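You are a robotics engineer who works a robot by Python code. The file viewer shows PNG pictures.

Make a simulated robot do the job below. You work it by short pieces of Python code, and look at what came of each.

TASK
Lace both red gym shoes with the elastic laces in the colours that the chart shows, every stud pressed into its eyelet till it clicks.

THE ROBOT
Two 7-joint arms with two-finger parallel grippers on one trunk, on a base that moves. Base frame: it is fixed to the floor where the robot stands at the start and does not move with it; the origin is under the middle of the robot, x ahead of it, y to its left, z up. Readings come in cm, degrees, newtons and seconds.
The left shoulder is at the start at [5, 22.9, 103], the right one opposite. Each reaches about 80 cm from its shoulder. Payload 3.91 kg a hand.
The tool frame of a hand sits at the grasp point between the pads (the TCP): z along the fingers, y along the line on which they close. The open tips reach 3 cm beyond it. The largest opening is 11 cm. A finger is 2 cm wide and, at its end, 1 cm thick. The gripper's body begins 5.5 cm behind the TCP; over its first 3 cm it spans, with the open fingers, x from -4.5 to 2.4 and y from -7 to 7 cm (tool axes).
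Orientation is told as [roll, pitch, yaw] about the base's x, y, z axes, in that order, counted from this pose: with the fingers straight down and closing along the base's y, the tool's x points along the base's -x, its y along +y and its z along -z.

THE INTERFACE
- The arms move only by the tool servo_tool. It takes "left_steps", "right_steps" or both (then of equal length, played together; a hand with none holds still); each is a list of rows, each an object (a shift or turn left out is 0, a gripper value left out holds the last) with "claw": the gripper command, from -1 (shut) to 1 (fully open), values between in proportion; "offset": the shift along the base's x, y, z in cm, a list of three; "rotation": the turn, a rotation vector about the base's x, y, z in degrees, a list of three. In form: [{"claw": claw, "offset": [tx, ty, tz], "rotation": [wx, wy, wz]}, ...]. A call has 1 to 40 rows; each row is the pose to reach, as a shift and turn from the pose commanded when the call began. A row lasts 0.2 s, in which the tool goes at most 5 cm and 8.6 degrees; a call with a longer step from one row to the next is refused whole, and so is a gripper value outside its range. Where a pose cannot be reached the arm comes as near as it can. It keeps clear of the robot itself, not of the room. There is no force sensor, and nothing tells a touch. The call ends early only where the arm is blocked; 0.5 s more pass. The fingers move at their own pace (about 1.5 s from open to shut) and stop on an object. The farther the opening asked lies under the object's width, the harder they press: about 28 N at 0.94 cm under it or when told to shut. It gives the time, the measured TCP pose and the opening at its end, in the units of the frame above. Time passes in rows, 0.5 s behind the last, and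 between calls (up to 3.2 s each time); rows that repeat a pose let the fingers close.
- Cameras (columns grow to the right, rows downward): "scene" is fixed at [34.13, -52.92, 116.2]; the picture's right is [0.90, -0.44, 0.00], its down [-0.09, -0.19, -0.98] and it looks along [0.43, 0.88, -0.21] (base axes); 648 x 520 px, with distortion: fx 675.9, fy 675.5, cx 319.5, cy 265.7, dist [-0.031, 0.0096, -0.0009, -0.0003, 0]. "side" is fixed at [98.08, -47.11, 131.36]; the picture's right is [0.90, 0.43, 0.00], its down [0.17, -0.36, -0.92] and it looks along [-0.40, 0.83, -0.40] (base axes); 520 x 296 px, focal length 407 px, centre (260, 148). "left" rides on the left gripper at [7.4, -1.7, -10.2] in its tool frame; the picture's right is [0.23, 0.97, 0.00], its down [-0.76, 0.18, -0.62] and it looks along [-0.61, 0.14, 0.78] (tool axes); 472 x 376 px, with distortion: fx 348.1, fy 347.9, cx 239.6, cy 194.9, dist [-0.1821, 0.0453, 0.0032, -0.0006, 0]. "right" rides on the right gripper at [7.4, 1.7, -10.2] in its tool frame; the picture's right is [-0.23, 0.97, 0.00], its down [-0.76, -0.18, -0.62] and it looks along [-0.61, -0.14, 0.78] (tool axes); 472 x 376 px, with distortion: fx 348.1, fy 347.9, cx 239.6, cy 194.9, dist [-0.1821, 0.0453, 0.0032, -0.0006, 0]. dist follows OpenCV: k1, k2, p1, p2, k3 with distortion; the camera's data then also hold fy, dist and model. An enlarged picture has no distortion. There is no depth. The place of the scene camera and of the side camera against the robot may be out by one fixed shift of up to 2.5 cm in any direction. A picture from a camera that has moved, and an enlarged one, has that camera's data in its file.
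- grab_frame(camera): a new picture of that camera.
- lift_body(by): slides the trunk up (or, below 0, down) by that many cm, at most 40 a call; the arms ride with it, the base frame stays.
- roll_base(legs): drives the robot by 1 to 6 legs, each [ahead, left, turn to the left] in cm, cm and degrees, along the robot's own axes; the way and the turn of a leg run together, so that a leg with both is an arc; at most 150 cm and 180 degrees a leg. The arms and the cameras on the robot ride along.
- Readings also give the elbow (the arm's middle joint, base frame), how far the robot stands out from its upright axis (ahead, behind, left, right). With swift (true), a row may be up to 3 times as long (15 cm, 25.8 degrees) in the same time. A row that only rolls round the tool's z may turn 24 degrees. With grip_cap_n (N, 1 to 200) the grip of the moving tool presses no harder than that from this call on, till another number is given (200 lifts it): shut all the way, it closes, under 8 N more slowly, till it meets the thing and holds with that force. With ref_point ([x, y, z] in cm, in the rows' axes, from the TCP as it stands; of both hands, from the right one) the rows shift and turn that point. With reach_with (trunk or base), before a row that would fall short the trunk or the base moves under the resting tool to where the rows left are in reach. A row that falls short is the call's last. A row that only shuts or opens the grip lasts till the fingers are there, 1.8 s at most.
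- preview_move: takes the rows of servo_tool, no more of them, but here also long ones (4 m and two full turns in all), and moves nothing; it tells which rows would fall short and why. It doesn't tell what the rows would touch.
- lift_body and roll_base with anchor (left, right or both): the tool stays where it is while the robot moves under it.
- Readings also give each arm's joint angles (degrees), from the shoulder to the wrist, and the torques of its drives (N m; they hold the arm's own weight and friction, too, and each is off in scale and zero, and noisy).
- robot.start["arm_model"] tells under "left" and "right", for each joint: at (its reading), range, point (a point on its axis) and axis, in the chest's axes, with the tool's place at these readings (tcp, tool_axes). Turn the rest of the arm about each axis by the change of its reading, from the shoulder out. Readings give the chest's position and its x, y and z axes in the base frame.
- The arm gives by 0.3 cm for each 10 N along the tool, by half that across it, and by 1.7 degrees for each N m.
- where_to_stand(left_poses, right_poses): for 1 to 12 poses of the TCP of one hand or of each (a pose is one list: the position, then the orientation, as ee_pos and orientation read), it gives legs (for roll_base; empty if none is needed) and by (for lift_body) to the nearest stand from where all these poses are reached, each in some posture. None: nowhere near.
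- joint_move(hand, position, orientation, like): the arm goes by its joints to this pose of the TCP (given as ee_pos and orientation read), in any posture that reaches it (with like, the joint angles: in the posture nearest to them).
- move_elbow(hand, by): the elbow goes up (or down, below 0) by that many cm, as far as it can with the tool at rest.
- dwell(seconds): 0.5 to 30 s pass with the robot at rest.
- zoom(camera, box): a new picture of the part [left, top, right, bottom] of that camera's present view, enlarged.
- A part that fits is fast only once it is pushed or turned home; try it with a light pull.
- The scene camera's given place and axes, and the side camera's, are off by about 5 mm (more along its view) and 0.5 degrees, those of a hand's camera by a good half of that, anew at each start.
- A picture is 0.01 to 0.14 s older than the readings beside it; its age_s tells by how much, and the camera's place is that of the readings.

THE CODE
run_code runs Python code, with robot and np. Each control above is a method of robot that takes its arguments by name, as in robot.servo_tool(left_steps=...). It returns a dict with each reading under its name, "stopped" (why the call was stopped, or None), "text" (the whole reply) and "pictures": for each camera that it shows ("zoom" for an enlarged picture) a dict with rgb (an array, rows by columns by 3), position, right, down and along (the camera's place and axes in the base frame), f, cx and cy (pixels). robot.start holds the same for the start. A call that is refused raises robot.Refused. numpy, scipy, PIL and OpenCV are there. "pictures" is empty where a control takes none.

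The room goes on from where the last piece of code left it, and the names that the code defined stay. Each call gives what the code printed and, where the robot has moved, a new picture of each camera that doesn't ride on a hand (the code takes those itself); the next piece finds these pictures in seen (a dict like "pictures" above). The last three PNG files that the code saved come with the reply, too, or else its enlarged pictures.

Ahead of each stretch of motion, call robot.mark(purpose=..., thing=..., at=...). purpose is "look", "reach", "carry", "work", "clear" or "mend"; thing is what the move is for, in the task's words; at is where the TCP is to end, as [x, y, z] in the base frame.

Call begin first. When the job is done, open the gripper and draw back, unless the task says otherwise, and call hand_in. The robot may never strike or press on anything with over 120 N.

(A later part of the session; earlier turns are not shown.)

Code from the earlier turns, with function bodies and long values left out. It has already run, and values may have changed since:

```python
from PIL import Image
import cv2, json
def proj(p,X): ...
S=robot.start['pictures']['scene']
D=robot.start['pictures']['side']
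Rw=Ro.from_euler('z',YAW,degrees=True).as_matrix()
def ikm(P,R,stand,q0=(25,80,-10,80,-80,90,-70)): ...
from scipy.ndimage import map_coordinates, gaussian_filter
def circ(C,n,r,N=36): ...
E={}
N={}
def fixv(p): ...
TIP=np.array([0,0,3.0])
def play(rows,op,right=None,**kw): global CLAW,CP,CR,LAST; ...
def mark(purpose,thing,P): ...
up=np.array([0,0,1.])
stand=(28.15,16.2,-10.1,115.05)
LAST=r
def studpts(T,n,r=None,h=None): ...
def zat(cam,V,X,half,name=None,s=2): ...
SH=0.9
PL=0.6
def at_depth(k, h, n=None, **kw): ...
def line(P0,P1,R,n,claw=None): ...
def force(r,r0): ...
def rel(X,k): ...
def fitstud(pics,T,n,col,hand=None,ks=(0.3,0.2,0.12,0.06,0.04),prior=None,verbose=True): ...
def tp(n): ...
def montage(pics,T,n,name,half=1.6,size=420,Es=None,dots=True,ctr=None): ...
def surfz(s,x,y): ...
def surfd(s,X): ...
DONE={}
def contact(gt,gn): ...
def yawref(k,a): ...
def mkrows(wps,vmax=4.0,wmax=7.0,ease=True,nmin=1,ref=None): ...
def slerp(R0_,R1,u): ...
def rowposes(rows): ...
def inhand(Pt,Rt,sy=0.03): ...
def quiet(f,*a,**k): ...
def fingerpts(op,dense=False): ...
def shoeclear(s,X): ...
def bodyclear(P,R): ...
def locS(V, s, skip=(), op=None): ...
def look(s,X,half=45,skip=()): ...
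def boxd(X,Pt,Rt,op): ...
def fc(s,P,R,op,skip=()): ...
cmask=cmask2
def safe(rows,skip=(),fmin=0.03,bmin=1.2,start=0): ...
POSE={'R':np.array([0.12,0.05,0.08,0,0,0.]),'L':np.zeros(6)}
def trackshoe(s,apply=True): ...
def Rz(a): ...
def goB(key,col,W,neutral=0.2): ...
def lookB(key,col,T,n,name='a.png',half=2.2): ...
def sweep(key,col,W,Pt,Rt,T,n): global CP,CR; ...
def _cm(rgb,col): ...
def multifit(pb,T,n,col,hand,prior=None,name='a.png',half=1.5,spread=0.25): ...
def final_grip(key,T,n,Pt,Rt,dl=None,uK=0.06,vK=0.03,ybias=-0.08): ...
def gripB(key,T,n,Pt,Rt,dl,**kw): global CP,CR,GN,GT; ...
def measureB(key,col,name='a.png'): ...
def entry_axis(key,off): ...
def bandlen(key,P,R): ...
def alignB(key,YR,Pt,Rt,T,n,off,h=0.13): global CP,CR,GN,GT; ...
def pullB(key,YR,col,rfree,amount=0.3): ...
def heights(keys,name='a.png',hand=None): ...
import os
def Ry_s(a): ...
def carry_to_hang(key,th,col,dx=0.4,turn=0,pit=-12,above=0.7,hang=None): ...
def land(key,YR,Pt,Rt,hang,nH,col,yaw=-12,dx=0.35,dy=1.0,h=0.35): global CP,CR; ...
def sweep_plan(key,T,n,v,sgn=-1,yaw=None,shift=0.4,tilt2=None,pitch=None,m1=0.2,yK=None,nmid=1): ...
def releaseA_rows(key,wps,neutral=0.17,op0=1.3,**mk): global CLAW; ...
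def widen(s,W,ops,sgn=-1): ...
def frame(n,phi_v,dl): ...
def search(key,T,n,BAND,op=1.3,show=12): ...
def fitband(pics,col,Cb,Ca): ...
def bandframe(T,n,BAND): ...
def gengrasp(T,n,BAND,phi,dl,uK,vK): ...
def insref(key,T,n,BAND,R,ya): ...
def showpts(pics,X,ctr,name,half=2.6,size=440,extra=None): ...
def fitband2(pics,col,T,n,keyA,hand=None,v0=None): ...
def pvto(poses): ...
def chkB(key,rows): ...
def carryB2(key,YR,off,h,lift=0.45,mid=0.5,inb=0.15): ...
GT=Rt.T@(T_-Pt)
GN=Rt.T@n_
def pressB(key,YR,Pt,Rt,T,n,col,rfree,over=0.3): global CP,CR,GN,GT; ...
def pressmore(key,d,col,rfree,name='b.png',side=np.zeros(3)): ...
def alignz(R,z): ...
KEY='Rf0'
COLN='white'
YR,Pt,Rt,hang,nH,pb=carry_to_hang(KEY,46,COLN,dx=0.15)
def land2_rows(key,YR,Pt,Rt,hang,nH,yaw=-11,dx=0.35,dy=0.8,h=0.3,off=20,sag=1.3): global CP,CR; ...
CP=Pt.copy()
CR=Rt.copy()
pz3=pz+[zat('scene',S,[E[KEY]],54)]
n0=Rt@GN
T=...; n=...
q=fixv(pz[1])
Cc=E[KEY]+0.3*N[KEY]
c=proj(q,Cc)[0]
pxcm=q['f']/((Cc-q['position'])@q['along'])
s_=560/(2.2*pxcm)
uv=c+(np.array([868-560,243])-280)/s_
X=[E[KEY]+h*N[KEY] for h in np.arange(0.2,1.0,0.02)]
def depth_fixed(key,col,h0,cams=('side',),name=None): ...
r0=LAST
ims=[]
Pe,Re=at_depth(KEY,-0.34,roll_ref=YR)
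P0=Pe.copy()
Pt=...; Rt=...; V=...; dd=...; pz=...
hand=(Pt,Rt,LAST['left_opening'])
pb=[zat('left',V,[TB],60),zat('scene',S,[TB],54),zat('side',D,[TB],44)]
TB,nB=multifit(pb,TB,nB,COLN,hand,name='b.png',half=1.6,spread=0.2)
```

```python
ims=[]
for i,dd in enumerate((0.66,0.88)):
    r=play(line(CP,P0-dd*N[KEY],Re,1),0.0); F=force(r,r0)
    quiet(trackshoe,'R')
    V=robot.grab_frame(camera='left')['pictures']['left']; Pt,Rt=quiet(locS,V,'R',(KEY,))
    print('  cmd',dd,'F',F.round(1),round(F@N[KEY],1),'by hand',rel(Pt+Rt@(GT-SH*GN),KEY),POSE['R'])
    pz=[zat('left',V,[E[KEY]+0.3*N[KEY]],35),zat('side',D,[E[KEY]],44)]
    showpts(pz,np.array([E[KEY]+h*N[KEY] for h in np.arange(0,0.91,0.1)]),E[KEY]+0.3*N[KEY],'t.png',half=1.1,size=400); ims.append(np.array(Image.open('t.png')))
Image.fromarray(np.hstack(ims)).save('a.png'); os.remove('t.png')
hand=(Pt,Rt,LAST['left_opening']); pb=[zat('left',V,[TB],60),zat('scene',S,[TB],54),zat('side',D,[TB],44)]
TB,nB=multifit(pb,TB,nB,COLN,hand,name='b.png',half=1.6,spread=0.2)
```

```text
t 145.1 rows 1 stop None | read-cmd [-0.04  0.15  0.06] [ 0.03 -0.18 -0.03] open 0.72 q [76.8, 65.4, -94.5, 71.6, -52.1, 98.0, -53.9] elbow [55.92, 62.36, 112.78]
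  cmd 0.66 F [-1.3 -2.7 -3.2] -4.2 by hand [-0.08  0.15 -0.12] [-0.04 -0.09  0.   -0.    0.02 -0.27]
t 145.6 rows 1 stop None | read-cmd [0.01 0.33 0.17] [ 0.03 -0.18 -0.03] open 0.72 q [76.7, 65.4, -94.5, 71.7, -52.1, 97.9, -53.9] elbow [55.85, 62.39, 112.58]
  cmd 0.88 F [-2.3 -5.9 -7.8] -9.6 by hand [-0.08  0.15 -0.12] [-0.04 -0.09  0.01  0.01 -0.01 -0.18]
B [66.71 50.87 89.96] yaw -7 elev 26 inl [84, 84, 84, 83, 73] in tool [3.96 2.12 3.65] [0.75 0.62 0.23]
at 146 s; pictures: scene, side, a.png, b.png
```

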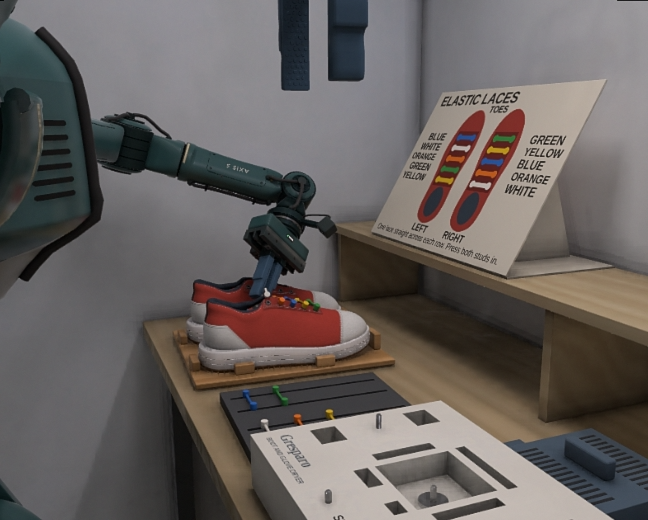

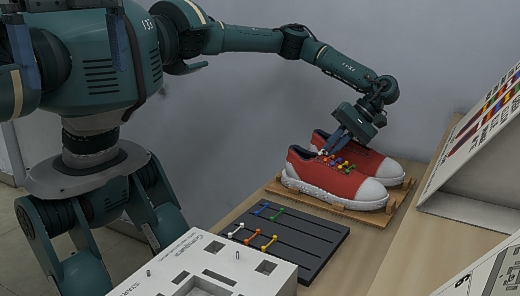

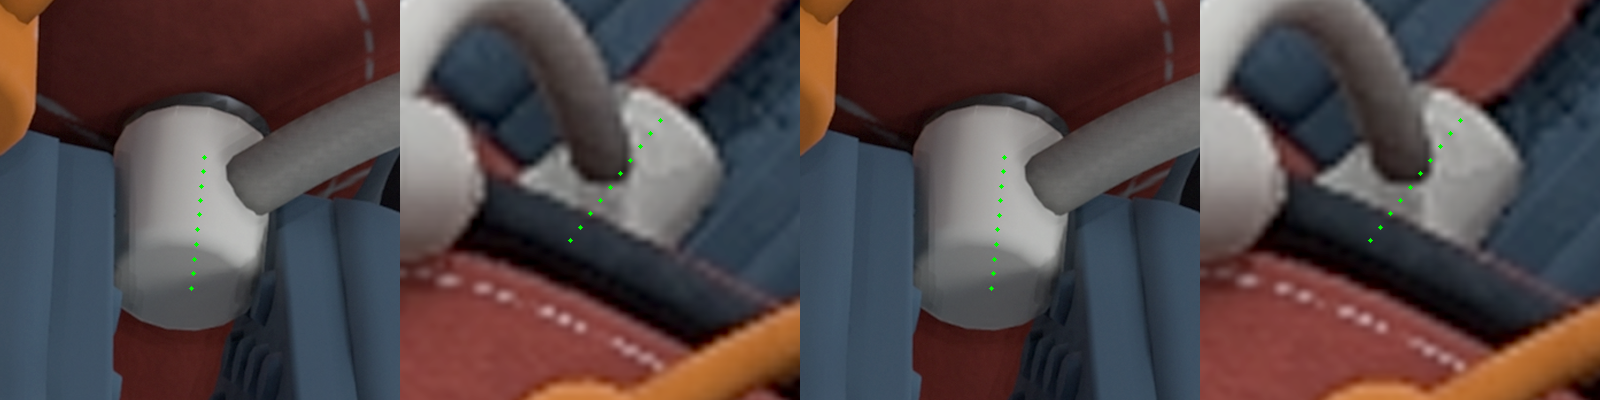

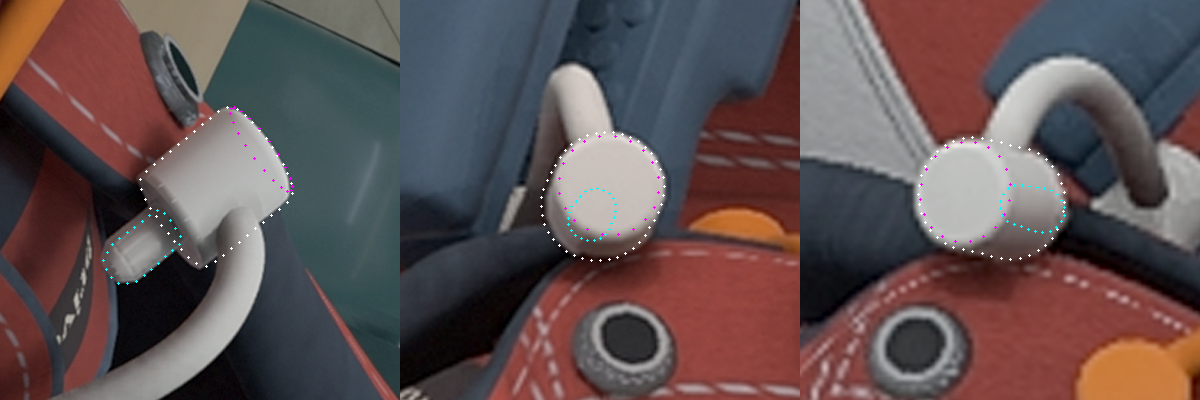

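```python
mark('work','white lace: light pull on its stud',P0-0.22*N[KEY])
e0=E[KEY].copy()
r=play(line(CP,P0-0.2*N[KEY],Re,2),0.0); F=force(r,r0)
trackshoe('R')
V=robot.grab_frame(camera='left')['pictures']['left']; Pt,Rt=quiet(locS,V,'R',(KEY,))
print('F',F.round(1),round(F@N[KEY],1),'by hand',rel(Pt+Rt@(GT-SH*GN),KEY),'eyelet moved',(E[KEY]-e0)@N[KEY])
pz=[zat('left',V,[E[KEY]+0.3*N[KEY]],35),zat('side',D,[E[KEY]],44)]
showpts(pz,np.array([E[KEY]+h*N[KEY] for h in np.arange(0,0.91,0.1)]),E[KEY]+0.3*N[KEY],'a.png',half=1.1,size=400)
hand=(Pt,Rt,LAST['left_opening']); pb=[zat('left',V,[TB],60),zat('scene',S,[TB],54),zat('side',D,[TB],44)]
TB,nB=multifit(pb,TB,nB,COLN,hand,name='b.png',half=1.6,spread=0.2)
```

```text
t 146.4 rows 2 stop None | read-cmd [-0.1  -0.23 -0.17] [ 0.15 -0.   -0.15] open 0.72 q [76.8, 65.3, -94.4, 71.3, -52.2, 98.3, -54.1] elbow [55.85, 62.39, 112.58]
shoe R [ 0.01 -0.06  0.01 -0.02  0.11 -0.43] n [5, 5] maxres 1.3
F [0.4 4.  4.3] 5.6 by hand [-0.08  0.14 -0.11] eyelet moved 0.058169260796674026
B [66.75 50.92 89.95] yaw -7 elev 24 inl [87, 87, 87, 87, 85] in tool [3.95 2.12 3.7 ] [0.75 0.62 0.26]
at 146 s; pictures: scene, side, a.png, b.png
```

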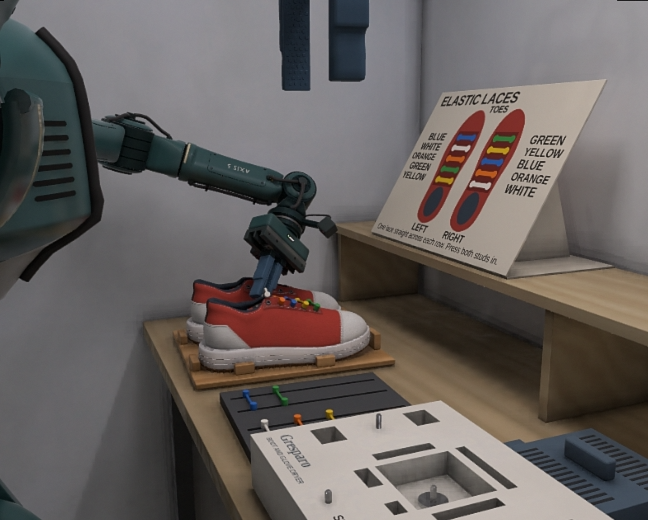

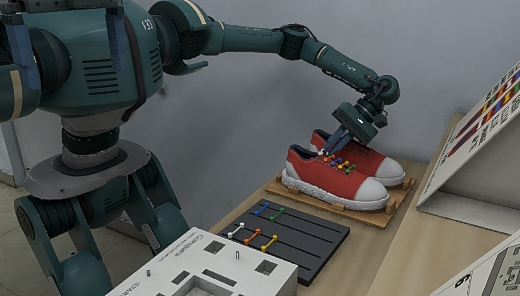

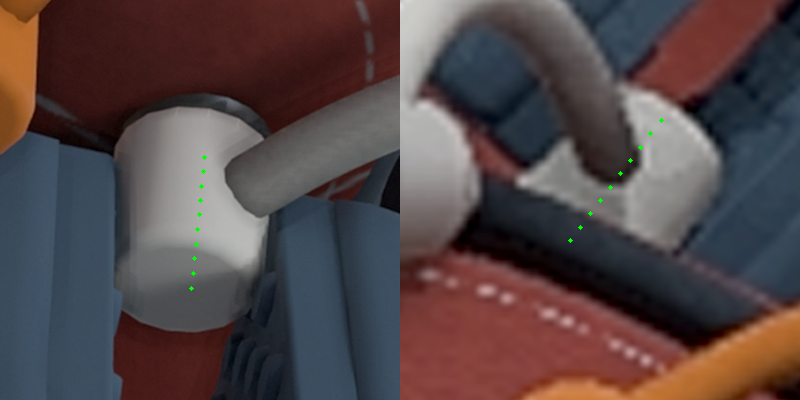

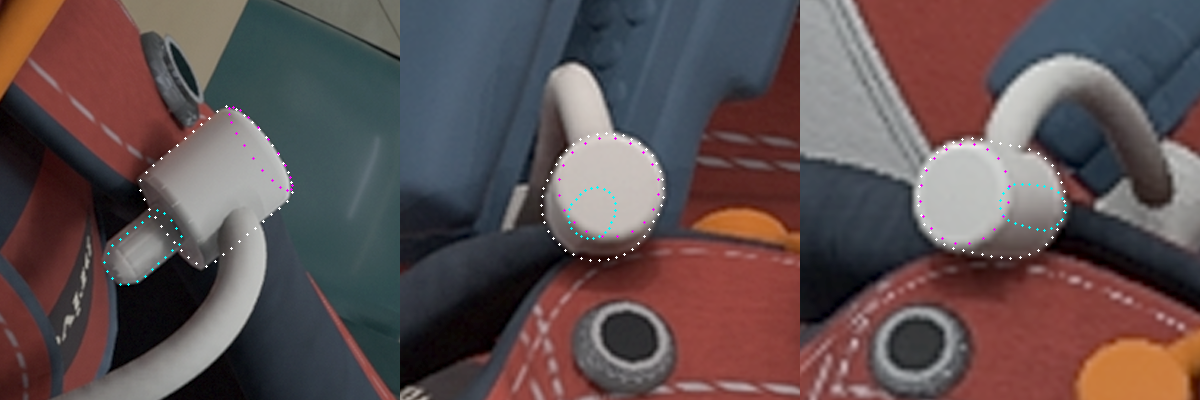

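```python
DONE[KEY]=COLN
def closeups(keys,V=None,cams=('left',),name='a.png',half=0.9,size=320,per=5):
    ims=[]
    for k_ in keys:
        for c_ in cams:
            Vv={'left':V,'scene':S,'side':D}[c_]; X=E[k_]+0.3*N[k_]
            uv=proj(fixv(Vv),X)[0]
            if c_=='left' and not(5<uv[0]<467 and 5<uv[1]<371): continue
            pz=zat(c_,Vv,[X],{'left':35,'scene':54,'side':44}[c_]); o=np.array(Vv['position'])-X; o/=np.linalg.norm(o)
            montage([pz],X,N[k_],'t.png',half=half,size=size,dots=False,ctr=X); im=np.array(Image.open('t.png')).copy()
            cv2.putText(im,'%s %d'%(k_,np.degrees(np.arccos(o@N[k_]))),(4,16),0,0.55,(255,255,255),1); ims.append(im)
    while len(ims)%per: ims.append(np.zeros_like(ims[0]))
    Image.fromarray(np.vstack([np.hstack(ims[i:i+per]) for i in range(0,len(ims),per)])).save(name); os.remove('t.png')
closeups(['Rf0','Rf1','Rf2','Rf3','Rf4','Rn1','Rn2','Rn3','Rn4'],V)
closeups(['Rn1','Rn2','Rn3','Rn4'],V,cams=('scene','side'),name='b.png',per=4,size=360)
heights(['Rn1','Rn2','Rn3','Rn4'],name=None)
```

```text
Rn1 orange underside [ 0.03  0.03 -0.06] axis [-39.3  14.6] [-40.1  14.9] inl 85
Rn2 blue underside [ 0.01 -0.   -0.06] axis [-32.2  13.4] [-34.   15.2] inl 98
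Rn3 yellow underside [0.01 0.   0.04] axis [-28.8  16.5] [-28.4  16.3] inl 94
Rn4 green underside [-0.   -0.    0.01] axis [-25.4  16.4] [-23.8  17.6] inl 99
at 146 s; pictures: a.png, b.png
```

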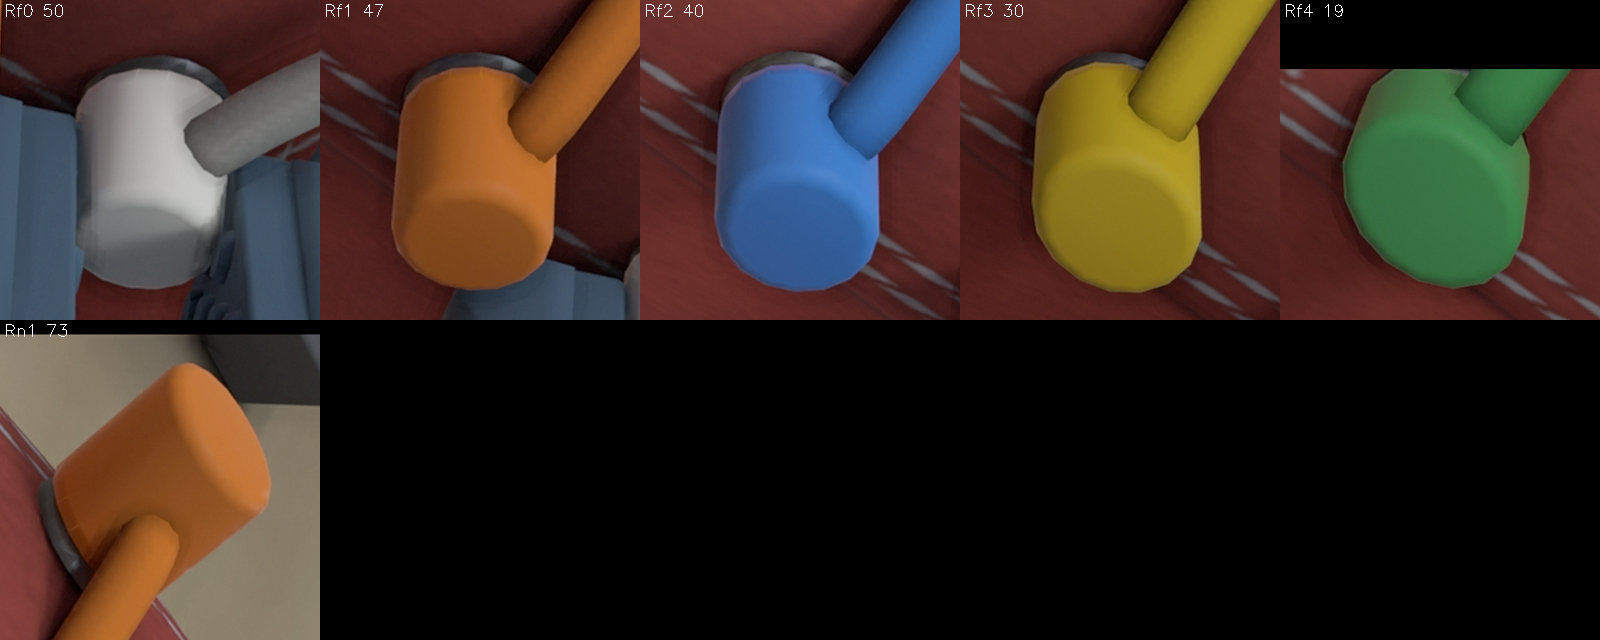

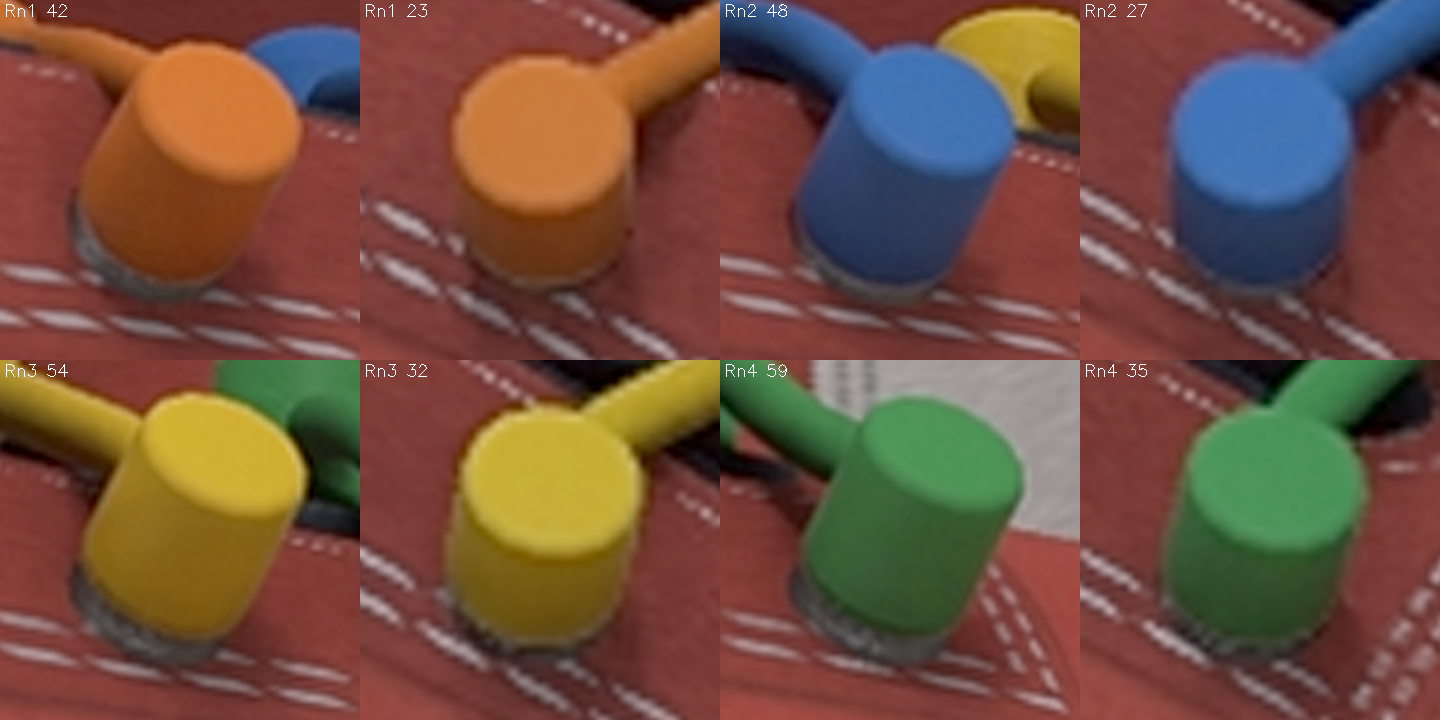

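```python
BAND=fitband2(pb,COLN,TB,nB,'Rf0',hand,v0=up)
print(Rw.T@bandframe(TB,nB,BAND)[0]); showpts(pb,BAND,TB,'a.png',half=2,size=400)
def evalB(key,T,n,BAND,phi,dl,uK,vK,yas,op=1.4,off=22):
    s=key[0]; P,R=gengrasp(T,n,BAND,phi,dl,uK,vK); gt=R.T@(T-P); gn=R.T@n
    print('phi',phi,'dl',dl,uK,vK,'lean',tp(-R[:,2]),'x',(Rw.T@R[:,0]).round(1),'L',round(contact(gt,gn),2),'band',boxd(BAND[:14],P,R,0.78).min().round(2),boxd(BAND[:14],P,R,op).min().round(2),'clear',fc(s,P,R,op),fc(s,P,R,0.76))
    for ya in yas:
        YR_=insref(key,T,n,BAND,R,ya); P2,R2=at_depth(key,-PL-0.08,roll_ref=YR_,gt=gt,gn=gn); P1,R1=at_depth(key,0.15,n=entry_axis(key,off),roll_ref=YR_,gt=gt,gn=gn); b1=bodyclear(P1,R1); b2=bodyclear(P2,R2)
        print('     ya',ya,'lean',tp(-R2[:,2]),tp(-R1[:,2]),fc(s,P2,R2,0.74,(key,)),fc(s,P2,R2,1.25,(key,))[2],'body',min(b1['R'],b1['L'],b2['R'],b2['L']),'wall',b1['wall'],ikm(P1,R1,stand,LAST['left_joint angles'])[0])
    return P,R
for phi,dl,uK,vK in ((0,60,-0.68,0.0),(0,50,-0.68,0.05),(-10,55,-0.68,0.0),(10,55,-0.68,0)):
    evalB('Rn0',TB,nB,BAND,phi,dl,uK,vK,(0,15,25))
```

```text
[(np.float64(-0.164), 0), (np.float64(-0.163), 3), (np.float64(-0.162), 0), (np.float64(0.015), 87), (np.float64(0.094), -81)] [-0.01 -0.21  0.36 -0.54  0.16]
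[-0.04  0.42  0.91]
phi 0 dl 60 -0.68 0.0 lean [-5.3 -5.2] x [-0.1 -1.  -0.1] L 0.6 band 0.35 0.66 clear [-0.01, 0.61, 0.3, 0.49] [0.04, 0.5, 0.53, 0.68]
     ya 0 lean [15.8 -1.8] [37.5 -5.5] [0.34, 0.45, 0.22, 0.59] -0.04 body 5.1 wall 16.6 [ 51.  85. -62. 108. -61.  63. -69.]
     ya 15 lean [ 12.7 -14.8] [ 33.9 -19.7] [0.34, 0.66, 0.29, 0.68] 0.13 body 3.8 wall 17.6 [ 37.  93. -53. 117. -66.  46. -57.]
     ya 25 lean [  9.5 -23. ] [ 29.8 -28.1] [0.34, 0.82, 0.38, 0.77] 0.3 body 3.8 wall 18.7 [ 42.  97. -61. 124. -76.  35. -44.]
phi 0 dl 50 -0.68 0.05 lean [-15.3  -6.1] x [-0.1 -1.  -0.3] L 0.56 band 0.36 0.66 clear [0.03, 0.48, 0.12, 0.53] [0.08, 0.33, 0.43, 0.71]
     ya 0 lean [ 5.8 -0.4] [27.6 -3.7] [0.34, 0.48, 0.17, 0.6] -0.08 body 5.7 wall 20.0 [ 64.  83. -72. 111. -72.  68. -57.]
     ya 15 lean [  3.3 -11.6] [ 24.7 -15.1] [0.34, 0.68, 0.23, 0.66] 0.03 body 4.9 wall 20.9 [ 40.  88. -50. 120. -82.  57. -41.]
     ya 25 lean [  0.4 -18.7] [ 21.4 -22.1] [0.34, 0.82, 0.26, 0.73] 0.17 body 4.6 wall 21.9 [ 36.  92. -48. 126. -91.  49. -27.]
phi -10 dl 55 -0.68 0.0 lean [-11.4   2.6] x [-0.2 -1.  -0.2] L 0.62 band 0.35 0.63 clear [0.16, 0.56, 0.19, 0.36] [0.17, 0.42, 0.51, 0.62]
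     ya 0 lean [11.4  7.2] [33.1  4.5] [0.34, 0.38, 0.14, 0.43] -0.12 body 5.8 wall 18.2 [ 71.  80. -80. 103. -62.  73. -71.]
     ya 15 lean [10.1 -5.2] [31.8 -8.9] [0.34, 0.52, 0.23, 0.61] -0.03 body 5.2 wall 18.5 [ 49.  86. -58. 113. -69.  61. -58.]
     ya 25 lean [  8.  -13.2] [ 29.3 -17.3] [0.34, 0.65, 0.24, 0.66] 0.06 body 4.3 wall 19.2 [ 35.  91. -47. 119. -75.  51. -49.]
phi 10 dl 55 -0.68 0 lean [ -9.8 -13.9] x [ 0.  -1.  -0.2] L 0.62 band 0.28 0.58 clear [-0.21, 0.39, 0.31, 0.7] [-0.12, 0.33, 0.43, 0.81]
     ya 0 lean [ 9.2 -9.2] [ 30.7 -13.2] [0.34, 0.58, 0.25, 0.63] 0.02 body 4.4 wall 18.9 [ 38.  88. -49. 116. -72.  56. -54.]
     ya 15 lean [  5.  -20.9] [ 25.7 -25. ] [0.34, 0.8, 0.3, 0.74] 0.22 body 4.2 wall 20.3 [ 40.  94. -56. 125. -85.  41. -34.]
     ya 25 lean [  1.1 -28.1] [ 20.9 -31.9] [0.34, 0.97, 0.44, 0.85] 0.42 body 3.9 wall 21.9 [  46.   96.  -64.  131. -102.   36.  -13.]
at 146 s; pictures: a.png
```

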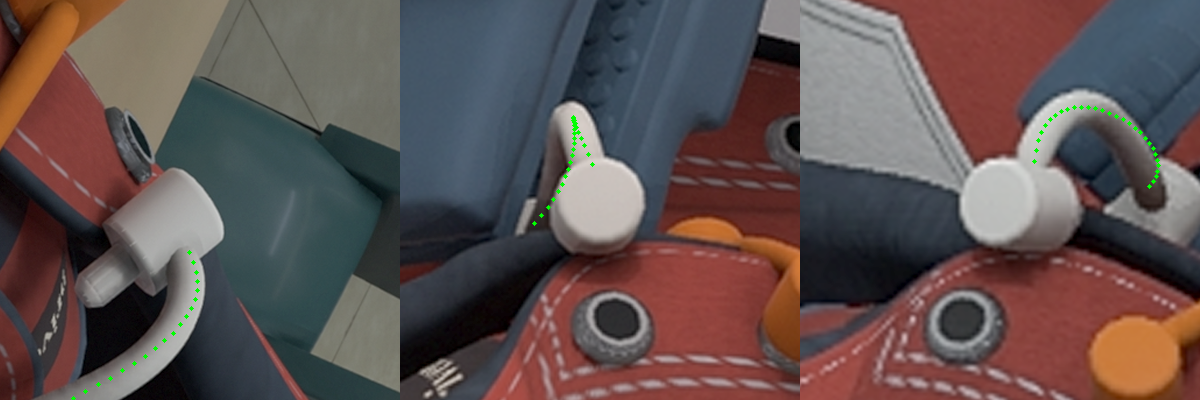

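```python
GB=(-3,60,-0.68,0.0); PgB,RgB=gengrasp(TB,nB,BAND,*GB)
F=PgB+fingerpts(1.5)@RgB.T; Fs=F@Rw; print('toe-side finger over surface',surfd('R',F[Fs[:,0]>66.8]).min())
def overB(key,PgB,RgB,neutral,back=1.0,op=1.7,rise=2.6,u=0.75):
    Rm=slerp(CR,RgB,u); Km=PgB+RgB@TIP-rise*RgB[:,2]+0.25*(CP+CR@TIP-PgB-RgB@TIP)*[1,1,0]
    rows,op=releaseA_rows(key,[(Km-Rm@TIP,Rm,op+0.2),(PgB-back*RgB[:,2],RgB,op)],neutral=neutral,vmax=2)
    OB=np.vstack([studpts(TB,nB),BAND]); rb=np.r_[np.zeros(len(OB)-len(BAND)),np.full(len(BAND),0.18)]
    print('to band/free stud',[round(float((boxd(OB,P,R,max(0.74,(r_['claw']+1)*5.5))-rb).min()),2) for (P,R),r_ in zip(rowposes(rows),rows)])
    safe(rows,(key,)); return rows,op
rows,op=overB(KEY,PgB,RgB,0.25)
```

```text
toe-side finger over surface 0.3776950953965326
to band/free stud [-0.08, 0.17, 0.31, 0.93, 1.17, 1.15, 1.0, 0.91, 0.93, 1.05, 1.23, 1.4, 1.43, 1.18, 0.92, 0.67]
16 rows; least clearance finger-shoe, finger-studs, body-shoe, room [-0.23  0.1   2.1   8.7 ] every row is in reach
Traceback (most recent call last):
  File "code147", line 9, in <module>
    rows,op=overB(KEY,PgB,RgB,0.25)
            ~~~~~^^^^^^^^^^^^^^^^^^
  File "code147", line 8, in overB
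    safe(rows,(key,)); return rows,op
    ~~~~^^^^^^^^^^^^^
  File "code70", line 26, in safe
    assert txt.startswith('every row') and o[:,:2].min()>fmin and o[:,2:].min()>bmin
           ^^^^^^^^^^^^^^^^^^^^^^^^^^^^^^^^^^^^^^^^^^^^^^^^^^^^^^^^^^^^^^^^^^^^^^^^^
AssertionError
at 146 s; pictures: scene, side
```

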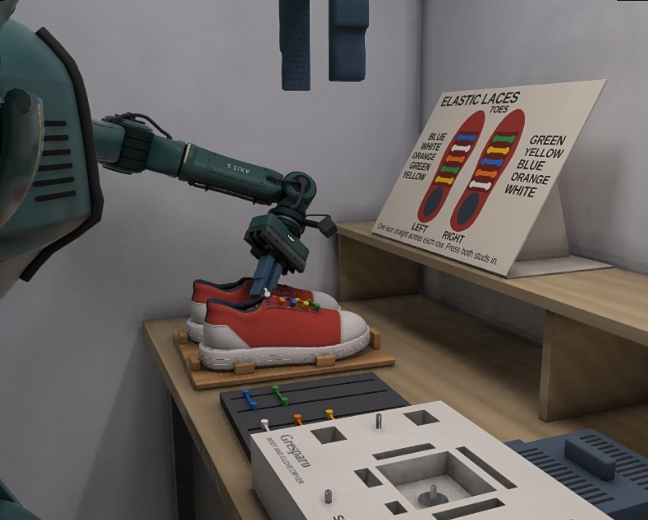

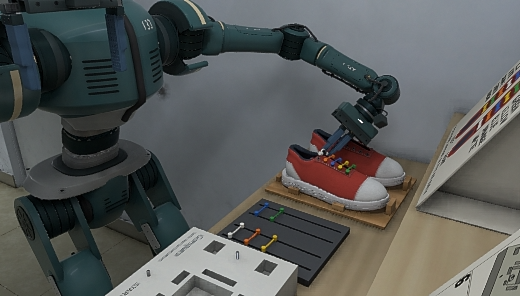

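```python
CLAW=0.0
Rm=slerp(CR,RgB,0.75); Km=PgB+RgB@TIP-2.6*RgB[:,2]+0.25*(CP+CR@TIP-PgB-RgB@TIP)*[1,1,0]
rows,op=releaseA_rows(KEY,[(Km-Rm@TIP,Rm,1.9),(PgB-1.0*RgB[:,2],RgB,1.7)],neutral=0.25,vmax=2)
for (P,R),r_ in zip(rowposes(rows),rows):
    o_=max(0.74,(r_['claw']+1)*5.5); F=P+fingerpts(o_)@R.T; d=np.array([shoeclear('R',f[None]) for f in F]); print(round(o_,2),d.min().round(2),(Rw.T@F[d.argmin()]).round(2),fc('R',P,R,o_,(KEY,)))
```

```text
0.74 -0.23 [66.57 53.52 88.8 ] [0.13, 0.57, 0.1, 0.87]
1.3 -0.18 [66.38 53.44 88.99] [0.12, 0.51, 0.1, 0.87]
1.34 0.82 [66.6  54.09 89.43] [0.88, 0.93, 0.37, 1.15]
1.39 1.84 [66.44 54.46 90.25] [1.52, 1.5, 0.65, 1.52]
1.45 2.08 [66.41 54.39 90.69] [1.69, 1.64, 0.73, 1.52]
1.52 1.98 [66.65 54.22 90.85] [1.72, 1.69, 0.78, 1.41]
1.6 1.71 [66.48 53.67 91.34] [1.62, 1.8, 1.06, 1.44]
1.68 1.39 [66.27 52.95 91.79] [1.44, 2.16, 1.54, 1.59]
1.76 1.58 [65.88 52.61 92.06] [1.6, 2.58, 2.0, 1.66]
1.83 1.68 [65.48 52.79 92.19] [1.78, 2.98, 2.49, 1.9]
1.87 1.8 [65.38 52.62 92.34] [2.02, 3.01, 2.6, 2.2]
1.9 1.94 [65.44 52.12 92.43] [2.36, 3.06, 2.52, 2.41]
1.89 1.88 [65.54 51.77 92.33] [2.42, 2.99, 2.42, 2.43]
1.83 1.43 [65.66 51.5  91.88] [2.02, 2.59, 2.03, 2.12]
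1.76 0.89 [65.28 51.33 91.33] [1.49, 2.1, 1.54, 1.7]
1.7 0.4 [65.39 51.18 90.81] [1.01, 1.61, 1.11, 1.34]
at 146 s; pictures: none, as the robot has not moved
```

```python
def shoeclear(s,X):
    Q=X@Rw; xx=np.clip(Q[:,0],66.7,80); h=surfz(s,xx,Q[:,1])
    h=h+0.7*np.clip((65.2-Q[:,0])/2,0,1); h=np.maximum(h,79.5)
    gy=np.clip((surfz(s,xx,Q[:,1]+.05)-surfz(s,xx,Q[:,1]))/.05,-1,1)
    return ((Q[:,2]-h)/np.sqrt(1+gy**2)).min()
safe(rows,(KEY,))
mark('reach','white lace: its second stud',PgB); r=play(rows,op)
KEY='Rn0'
Pt,Rt,TB2,nB2,vB2,pb=lookB(KEY,COLN,TB,nB,half=2.0)
print(TB2-TB,nB2-nB)
```

```text
16 rows; least clearance finger-shoe, finger-studs, body-shoe, room [0.16 0.1  2.1  8.7 ] every row is in reach
t 150.4 rows 16 stop None | read-cmd [-0.08 -0.14 -0.02] [ 0.2   0.17 -0.35] open 1.75 q [90.4, 70.1, -97.2, 119.7, -98.7, 87.1, -43.8] elbow [54.33, 63.95, 115.62]
shoe R [-0.01 -0.08 -0.   -0.01  0.03 -0.4 ] n [5, 5] maxres 1.4
loc Rn0 Rn1 Rn2 Rf2 Rn3 Rf3 Rn4 Rf4 ex [-0.13 -0.   -0.09] sd [0.03 0.03 0.04] maxres 2.2 true-cmd [-0.01 -0.08  0.07] [ 0.12  0.13 -0.38]
B [66.68 50.82 89.96] yaw -10 elev 19 band [-0.55 -0.18 -0.82] inl 89 in tool [-0.36  0.09  3.75] [ 0.91  0.05 -0.42]
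[-0.11 -0.09 -0.03] [-0.06 -0.02 -0.09]
at 150 s; pictures: scene, side, a.png
```

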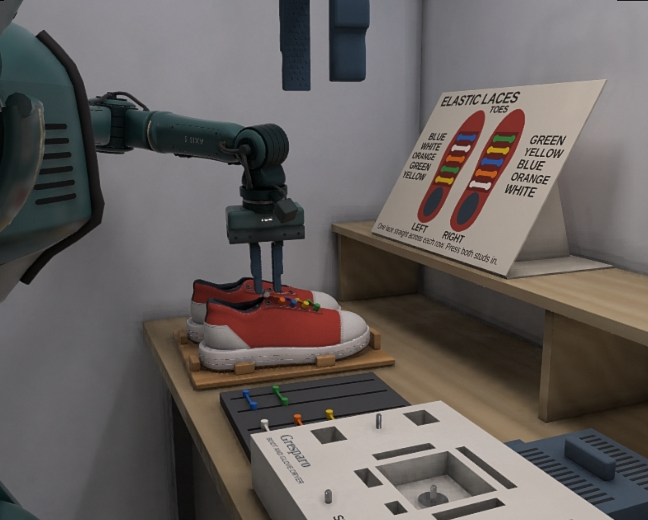

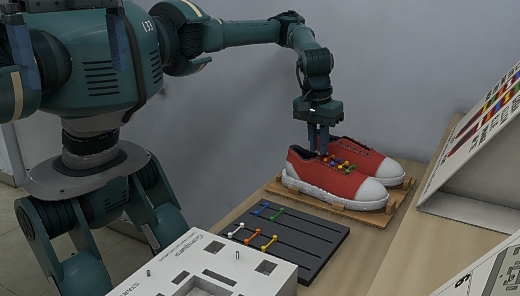

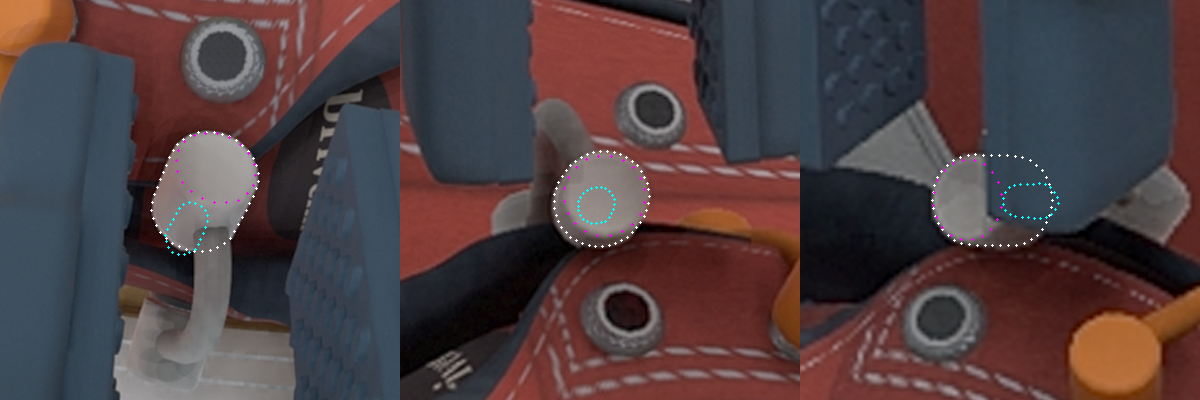

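```python
TB,nB=TB2,nB2
gripB(KEY,TB,nB,Pt,Rt,62,uK=0.22,vK=0.0,ybias=0.02)
V,Pt,Rt,pb,hand=look('R',TB-0.45*nB,45)
TB3,nB3=multifit(pb,Pt+Rt@GT,Rt@GN,COLN,hand,prior=inhand(Pt,Rt,0.06),spread=0.15); print(GT,GN)
for a_ in (10,20,30):
    YR_=yawref(KEY,a_); P2,R2=at_depth(KEY,-PL-0.08,roll_ref=YR_); P1,R1=at_depth(KEY,0.2,n=entry_axis(KEY,24),roll_ref=YR_)
    print(a_,fc('R',P2,R2,0.74,(KEY,)),fc('R',P2,R2,1.25,(KEY,))[2],tp(-R2[:,2]),tp(-R1[:,2]),bodyclear(P1,R1),round(bandlen(KEY,P1,R1),2),ikm(P1,R1,stand,LAST['left_joint angles'])[0])
```

```text
delta 65 -> 62 shift [0.02 0.02 1.09] contact 0.6 clear [0.09, 0.78, 0.13, 0.45]
t 152.0 rows 6 stop None | read-cmd [-0.08  0.   -0.12] [ 0.06 -0.15  0.5 ] open 0.77 q [89.3, 68.5, -98.4, 120.0, -102.3, 87.9, -40.9] elbow [55.31, 63.18, 115.75]
loc Rn0 Rn1 Rn2 Rf2 Rn3 Rf3 Rn4 Rf4 ex [-0.05 -0.03 -0.21] sd [0.03 0.03 0.04] maxres 2.3 true-cmd [ 0.02  0.08 -0.02] [-0.07 -0.22  0.51]
B [66.74 50.94 89.73] yaw -7 elev 40 inl [18, 18, 18, 18, 18] in tool [-0.51  0.01  2.77] [ 0.65 -0.01 -0.76]
[-0.4   0.    2.68] [ 0.88  0.   -0.47]
10 [0.34, 0.52, 0.29, 0.61] 0.03 [17.  -6.4] [41.1 -8.8] {'R': 5.2, 'L': 8.2, 'Rbox': 5.4, 'Lbox': 9.0, 'wall': 15.6, 'shelf': 20.1, 'dryer': 99.0} 5.0 [ 40.  87. -53. 108. -56.  59. -72.]
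20 [0.34, 0.65, 0.31, 0.68] 0.15 [ 14.7 -15.3] [ 38.5 -18.9] {'R': 4.3, 'L': 7.9, 'Rbox': 4.5, 'Lbox': 8.7, 'wall': 16.1, 'shelf': 21.2, 'dryer': 99.0} 5.0 [ 36.  92. -53. 114. -57.  46. -67.]
30 [0.34, 0.82, 0.41, 0.78] 0.33 [ 11.4 -23.7] [ 34.6 -28. ] {'R': 3.5, 'L': 8.5, 'Rbox': 2.7, 'Lbox': 8.6, 'wall': 17.1, 'shelf': 22.5, 'dryer': 99.0} 5.0 [ 42.  97. -62. 121. -64.  34. -57.]
at 152 s; pictures: scene, side, a.png
```

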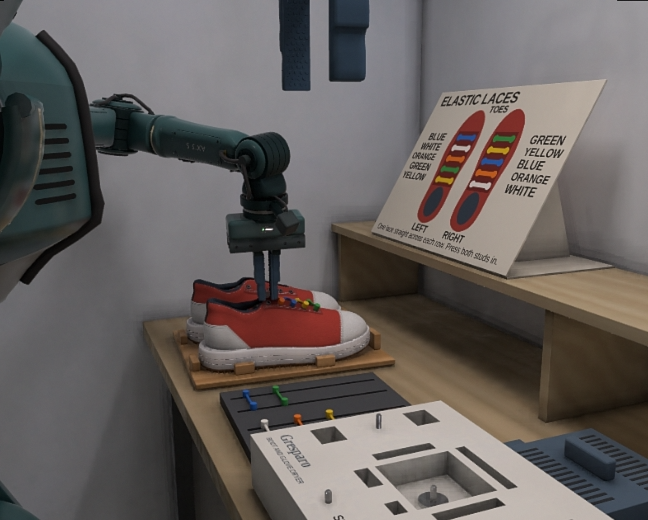

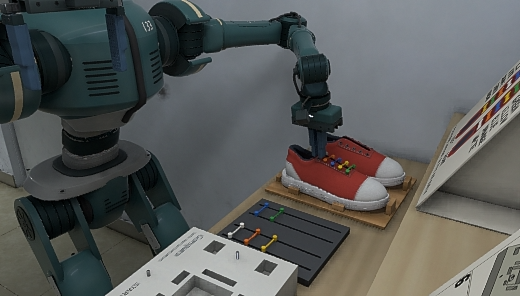

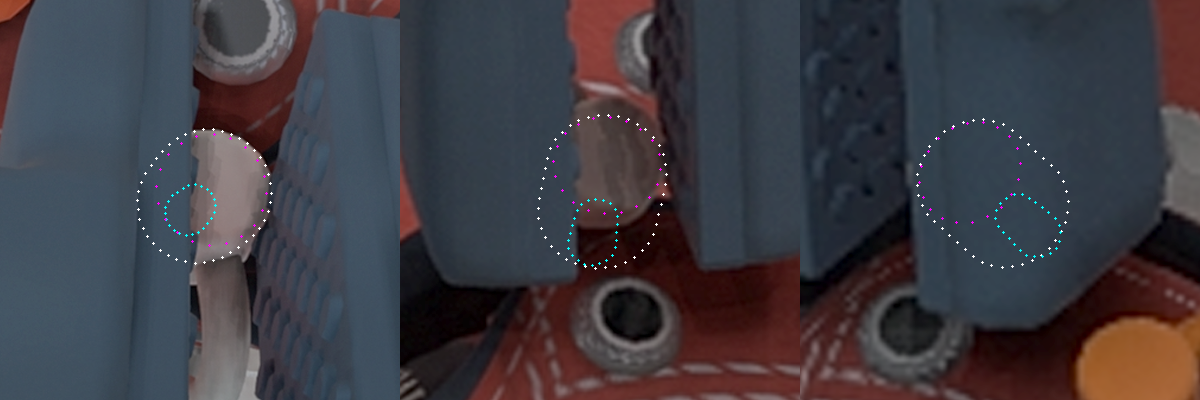

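```python
CP=Pt.copy(); CR=Rt.copy()
YR=yawref(KEY,22)
wps,ref=carryB2(KEY,YR,24,0.24,lift=0.5,mid=0.6); rows,op=mkrows(wps,vmax=0.8,ref=ref); o=chkB(KEY,rows)
print([bodyclear(P,R)['R'] for P,R in rowposes(rows)],robot.preview_move(left_steps=rows)['text'])
```

```text
finger, pin-surf, pin-obst, head-surf, band
[[0.45 0.23 1.51 0.1  3.63]
 [0.63 0.33 1.43 0.32 3.84]
 [0.76 0.33 1.17 0.49 4.11]
 [0.94 0.38 0.85 0.71 4.45]
 [1.13 0.47 0.62 0.93 4.74]
 [1.22 0.53 0.5  1.06 4.9 ]
 [1.11 0.52 0.35 1.03 4.97]
 [0.99 0.48 0.23 0.93 4.99]
 [0.9  0.43 0.19 0.83 4.97]]
[6.3, 6.4, 6.6, 5.9, 5.4, 5.1, 4.8, 4.4, 4.1] every row is in reach
at 152 s; pictures: scene, side
```

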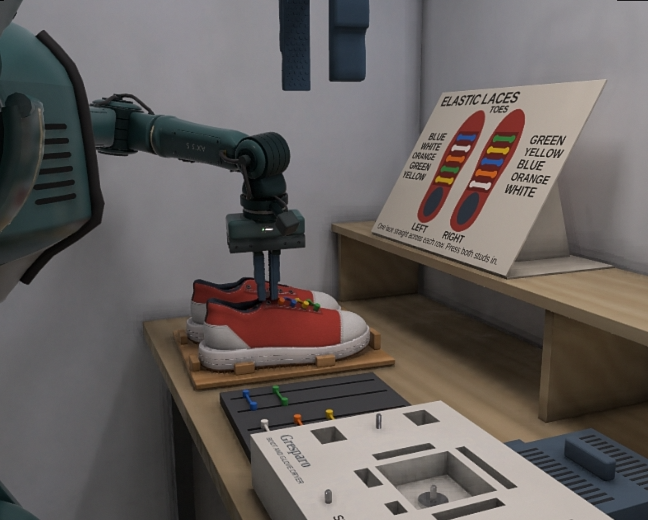

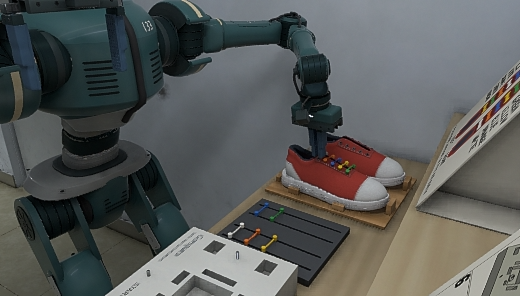

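```python
_cm_old=_cm
def _cm(rgb,col):
    if col!='white': return _cm_old(rgb,col)
    a=gaussian_filter(rgb.astype(float),(0.7,0.7,0)); r,g,b=a[...,0],a[...,1],a[...,2]; s=r+g+b+10
    m=np.minimum(np.minimum((a.min(2)-32)/24,((r-b)/s+0.075)/0.06),np.minimum((0.18-(r-g)/s)/0.08,(0.11-(g-b)/s)/0.06))
    return np.clip(m,0,1)
mark('carry','white lace: its second stud',wps[-1][0])
rfree=play(rows,op)
Pt,Rt,T_,n_,pb,e=measureB(KEY,COLN)
Image.fromarray(np.hstack([cv2.resize((255*np.asarray(cmask(p['rgb'],'white'))).astype(np.uint8),(400,320)) for p in pb])).save('b.png')
```

```text
t 154.3 rows 9 stop None | read-cmd [0.06 0.07 0.08] [-0.04 -0.25 -0.34] open 0.78 q [78.3, 92.5, -96.1, 115.2, -60.1, 44.7, -65.7] elbow [43.32, 68.38, 115.92]
shoe R [-0.01 -0.08  0.    0.   -0.03 -0.33] n [5, 4] maxres 1.5
loc Rn2 Rf2 Rn3 Rf3 Rn4 Rf4 ex [ 0.04 -0.07 -0.23] sd [0.04 0.03 0.06] maxres 2.0 true-cmd [0.06 0.11 0.14] [-0.03 -0.2  -0.38]
inl 75 in tool [-0.41 -0.    2.72] [ 0.83 -0.   -0.56] was [-0.4   0.    2.68] [ 0.88  0.   -0.47] tip rel [0.11 0.16 0.32] axis [-14.1   0.7] eyelet [-43.6   7.7]
at 154 s; pictures: scene, side, a.png, b.png
```

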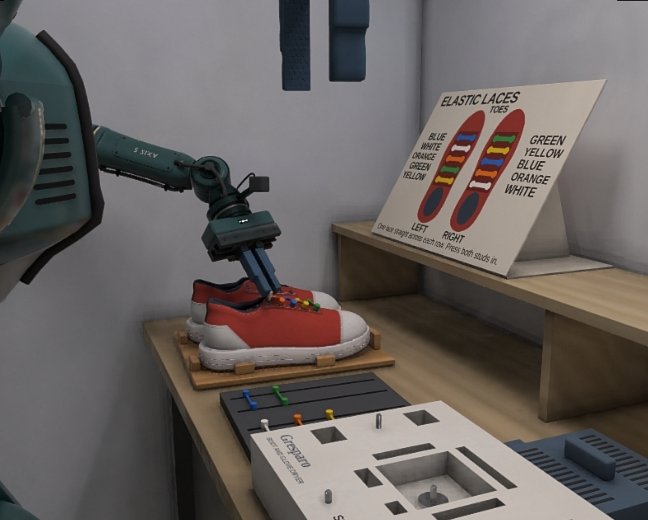

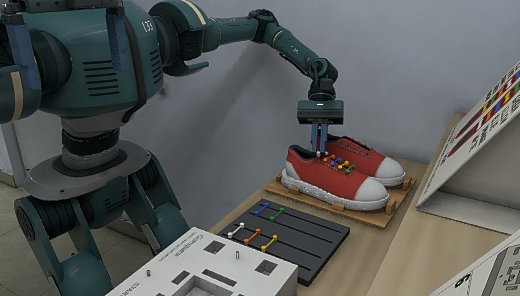

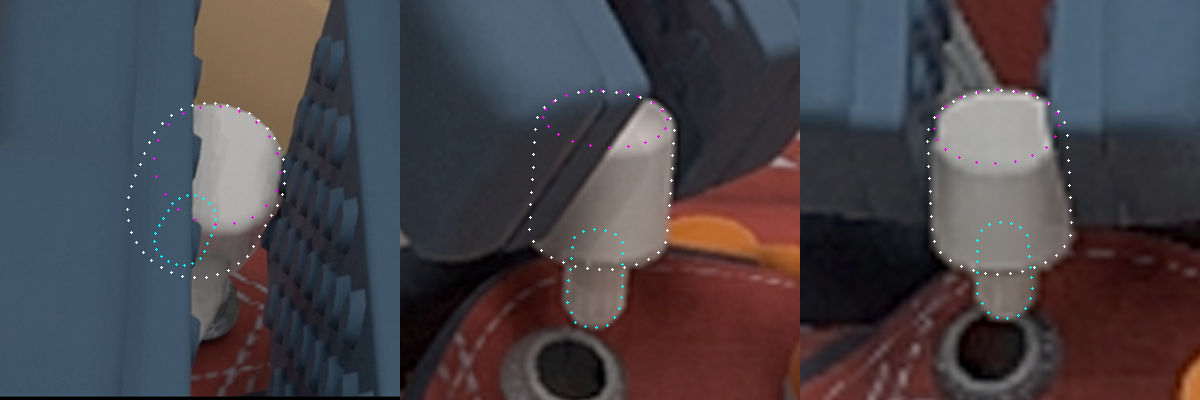

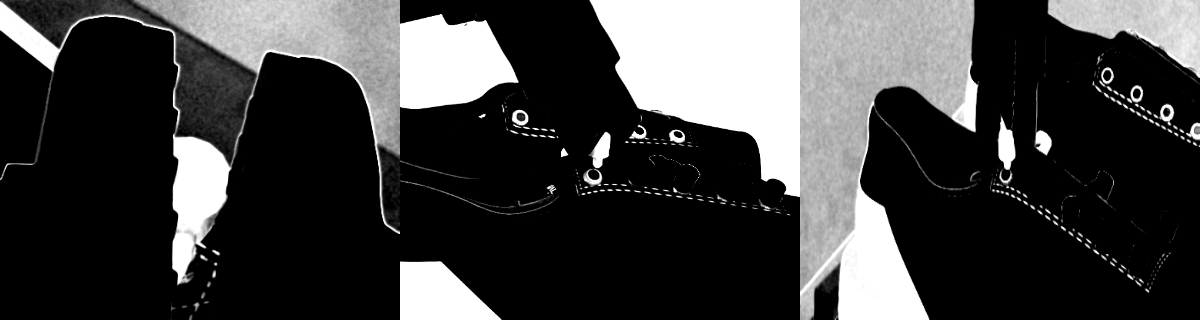

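```python
rfree=alignB(KEY,YR,Pt,Rt,T_,n_,off=24,h=0.12)
Pt,Rt,T_,n_,pb,e=measureB(KEY,COLN)
```

```text
band 4.94 -> 4.93 [1.0, 1.25, 0.84, 1.09] {'R': 4.1, 'L': 10.4, 'Rbox': 4.6, 'Lbox': 10.3, 'wall': 18.1, 'shelf': 21.2, 'dryer': 99.0}
t 155.2 rows 2 stop None | read-cmd [-0.16 -0.19 -0.21] [-0.21  0.08 -0.06] open 0.78 q [78.7, 90.8, -94.4, 117.3, -70.2, 47.9, -54.7] elbow [44.06, 68.15, 115.55]
shoe R [-0.01 -0.06 -0.01 -0.02 -0.08 -0.59] n [4, 4] maxres 1.1
loc Rn1 Rn2 Rf2 Rn3 Rf3 Rn4 Rf4 ex [ 0.05 -0.05 -0.27] sd [0.03 0.03 0.06] maxres 1.7 true-cmd [-0.03 -0.02 -0.07] [-0.25  0.05 -0.22]
inl 71 in tool [-0.41  0.02  2.71] [ 0.82 -0.02 -0.57] was [-0.41 -0.    2.72] [ 0.83 -0.   -0.56] tip rel [-0.06 -0.1   0.14] axis [-19.    3.7] eyelet [-43.6   7.4]
at 155 s; pictures: scene, side, a.png
```

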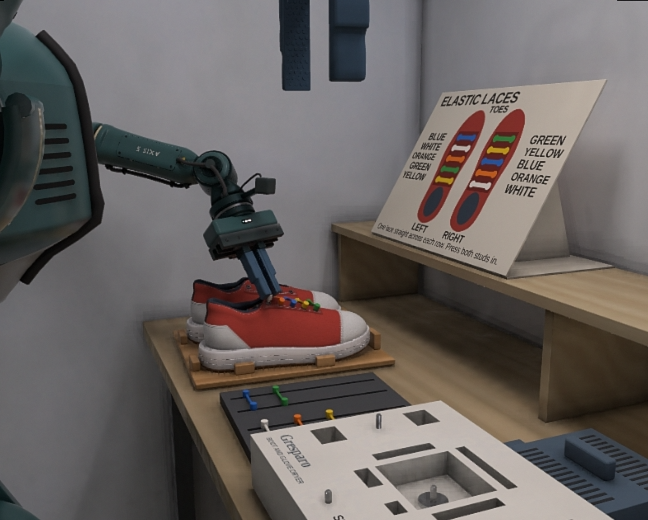

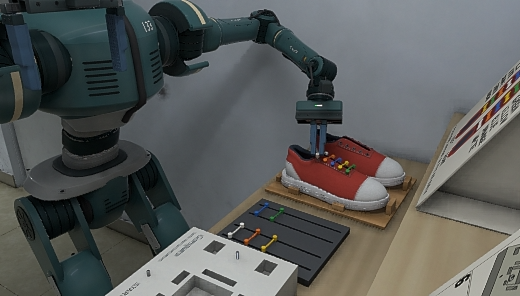

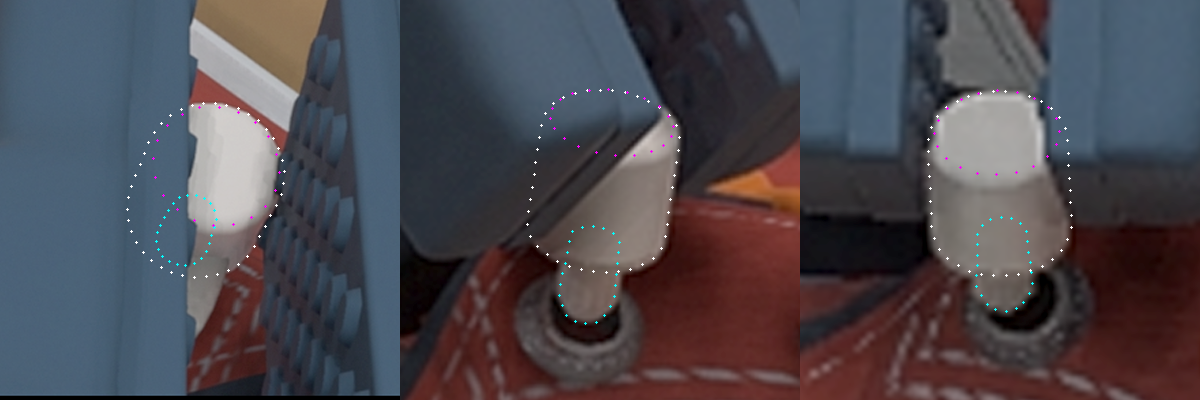

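```python
u,uh=pressB(KEY,YR,Pt,Rt,T_,n_,COLN,rfree,over=0.5)
closeups([KEY,'Rn1'],cams=('scene','side'),name='a.png',per=4,size=360)
```

```text
off 24.8 end clear [0.46, 0.8, 0.35, 0.75] {'R': 4.4, 'L': 11.2, 'Rbox': 3.9, 'Lbox': 10.9, 'wall': 27.3, 'shelf': 21.5, 'dryer': 99.0}
t 156.9 rows 7 stop None | read-cmd [-0.19 -0.44  0.11] [ 0.08 -0.4   0.04] open 0.78 q [83.6, 82.1, -95.8, 126.7, -104.9, 64.7, -22.1] elbow [48.67, 66.78, 115.35]
  press force [ 2.02  6.86 -3.43] -7.2
shoe R [-0.01 -0.05 -0.01 -0.02 -0.1  -0.77] n [4, 4] maxres 1.1
loc Rf1 Rn2 Rf2 Rn3 Rf3 Rn4 Rf4 ex [ 0.07 -0.02 -0.23] sd [0.04 0.04 0.06] maxres 1.4 true-cmd [-0.03 -0.29  0.25] [ 0.05 -0.36 -0.11]
  underside: outline [-0.01 -0.01 -0.03] inl 33 by hand [-0.01 -0.05 -0.1 ]
at 157 s; pictures: scene, side, b.png, a.png
```

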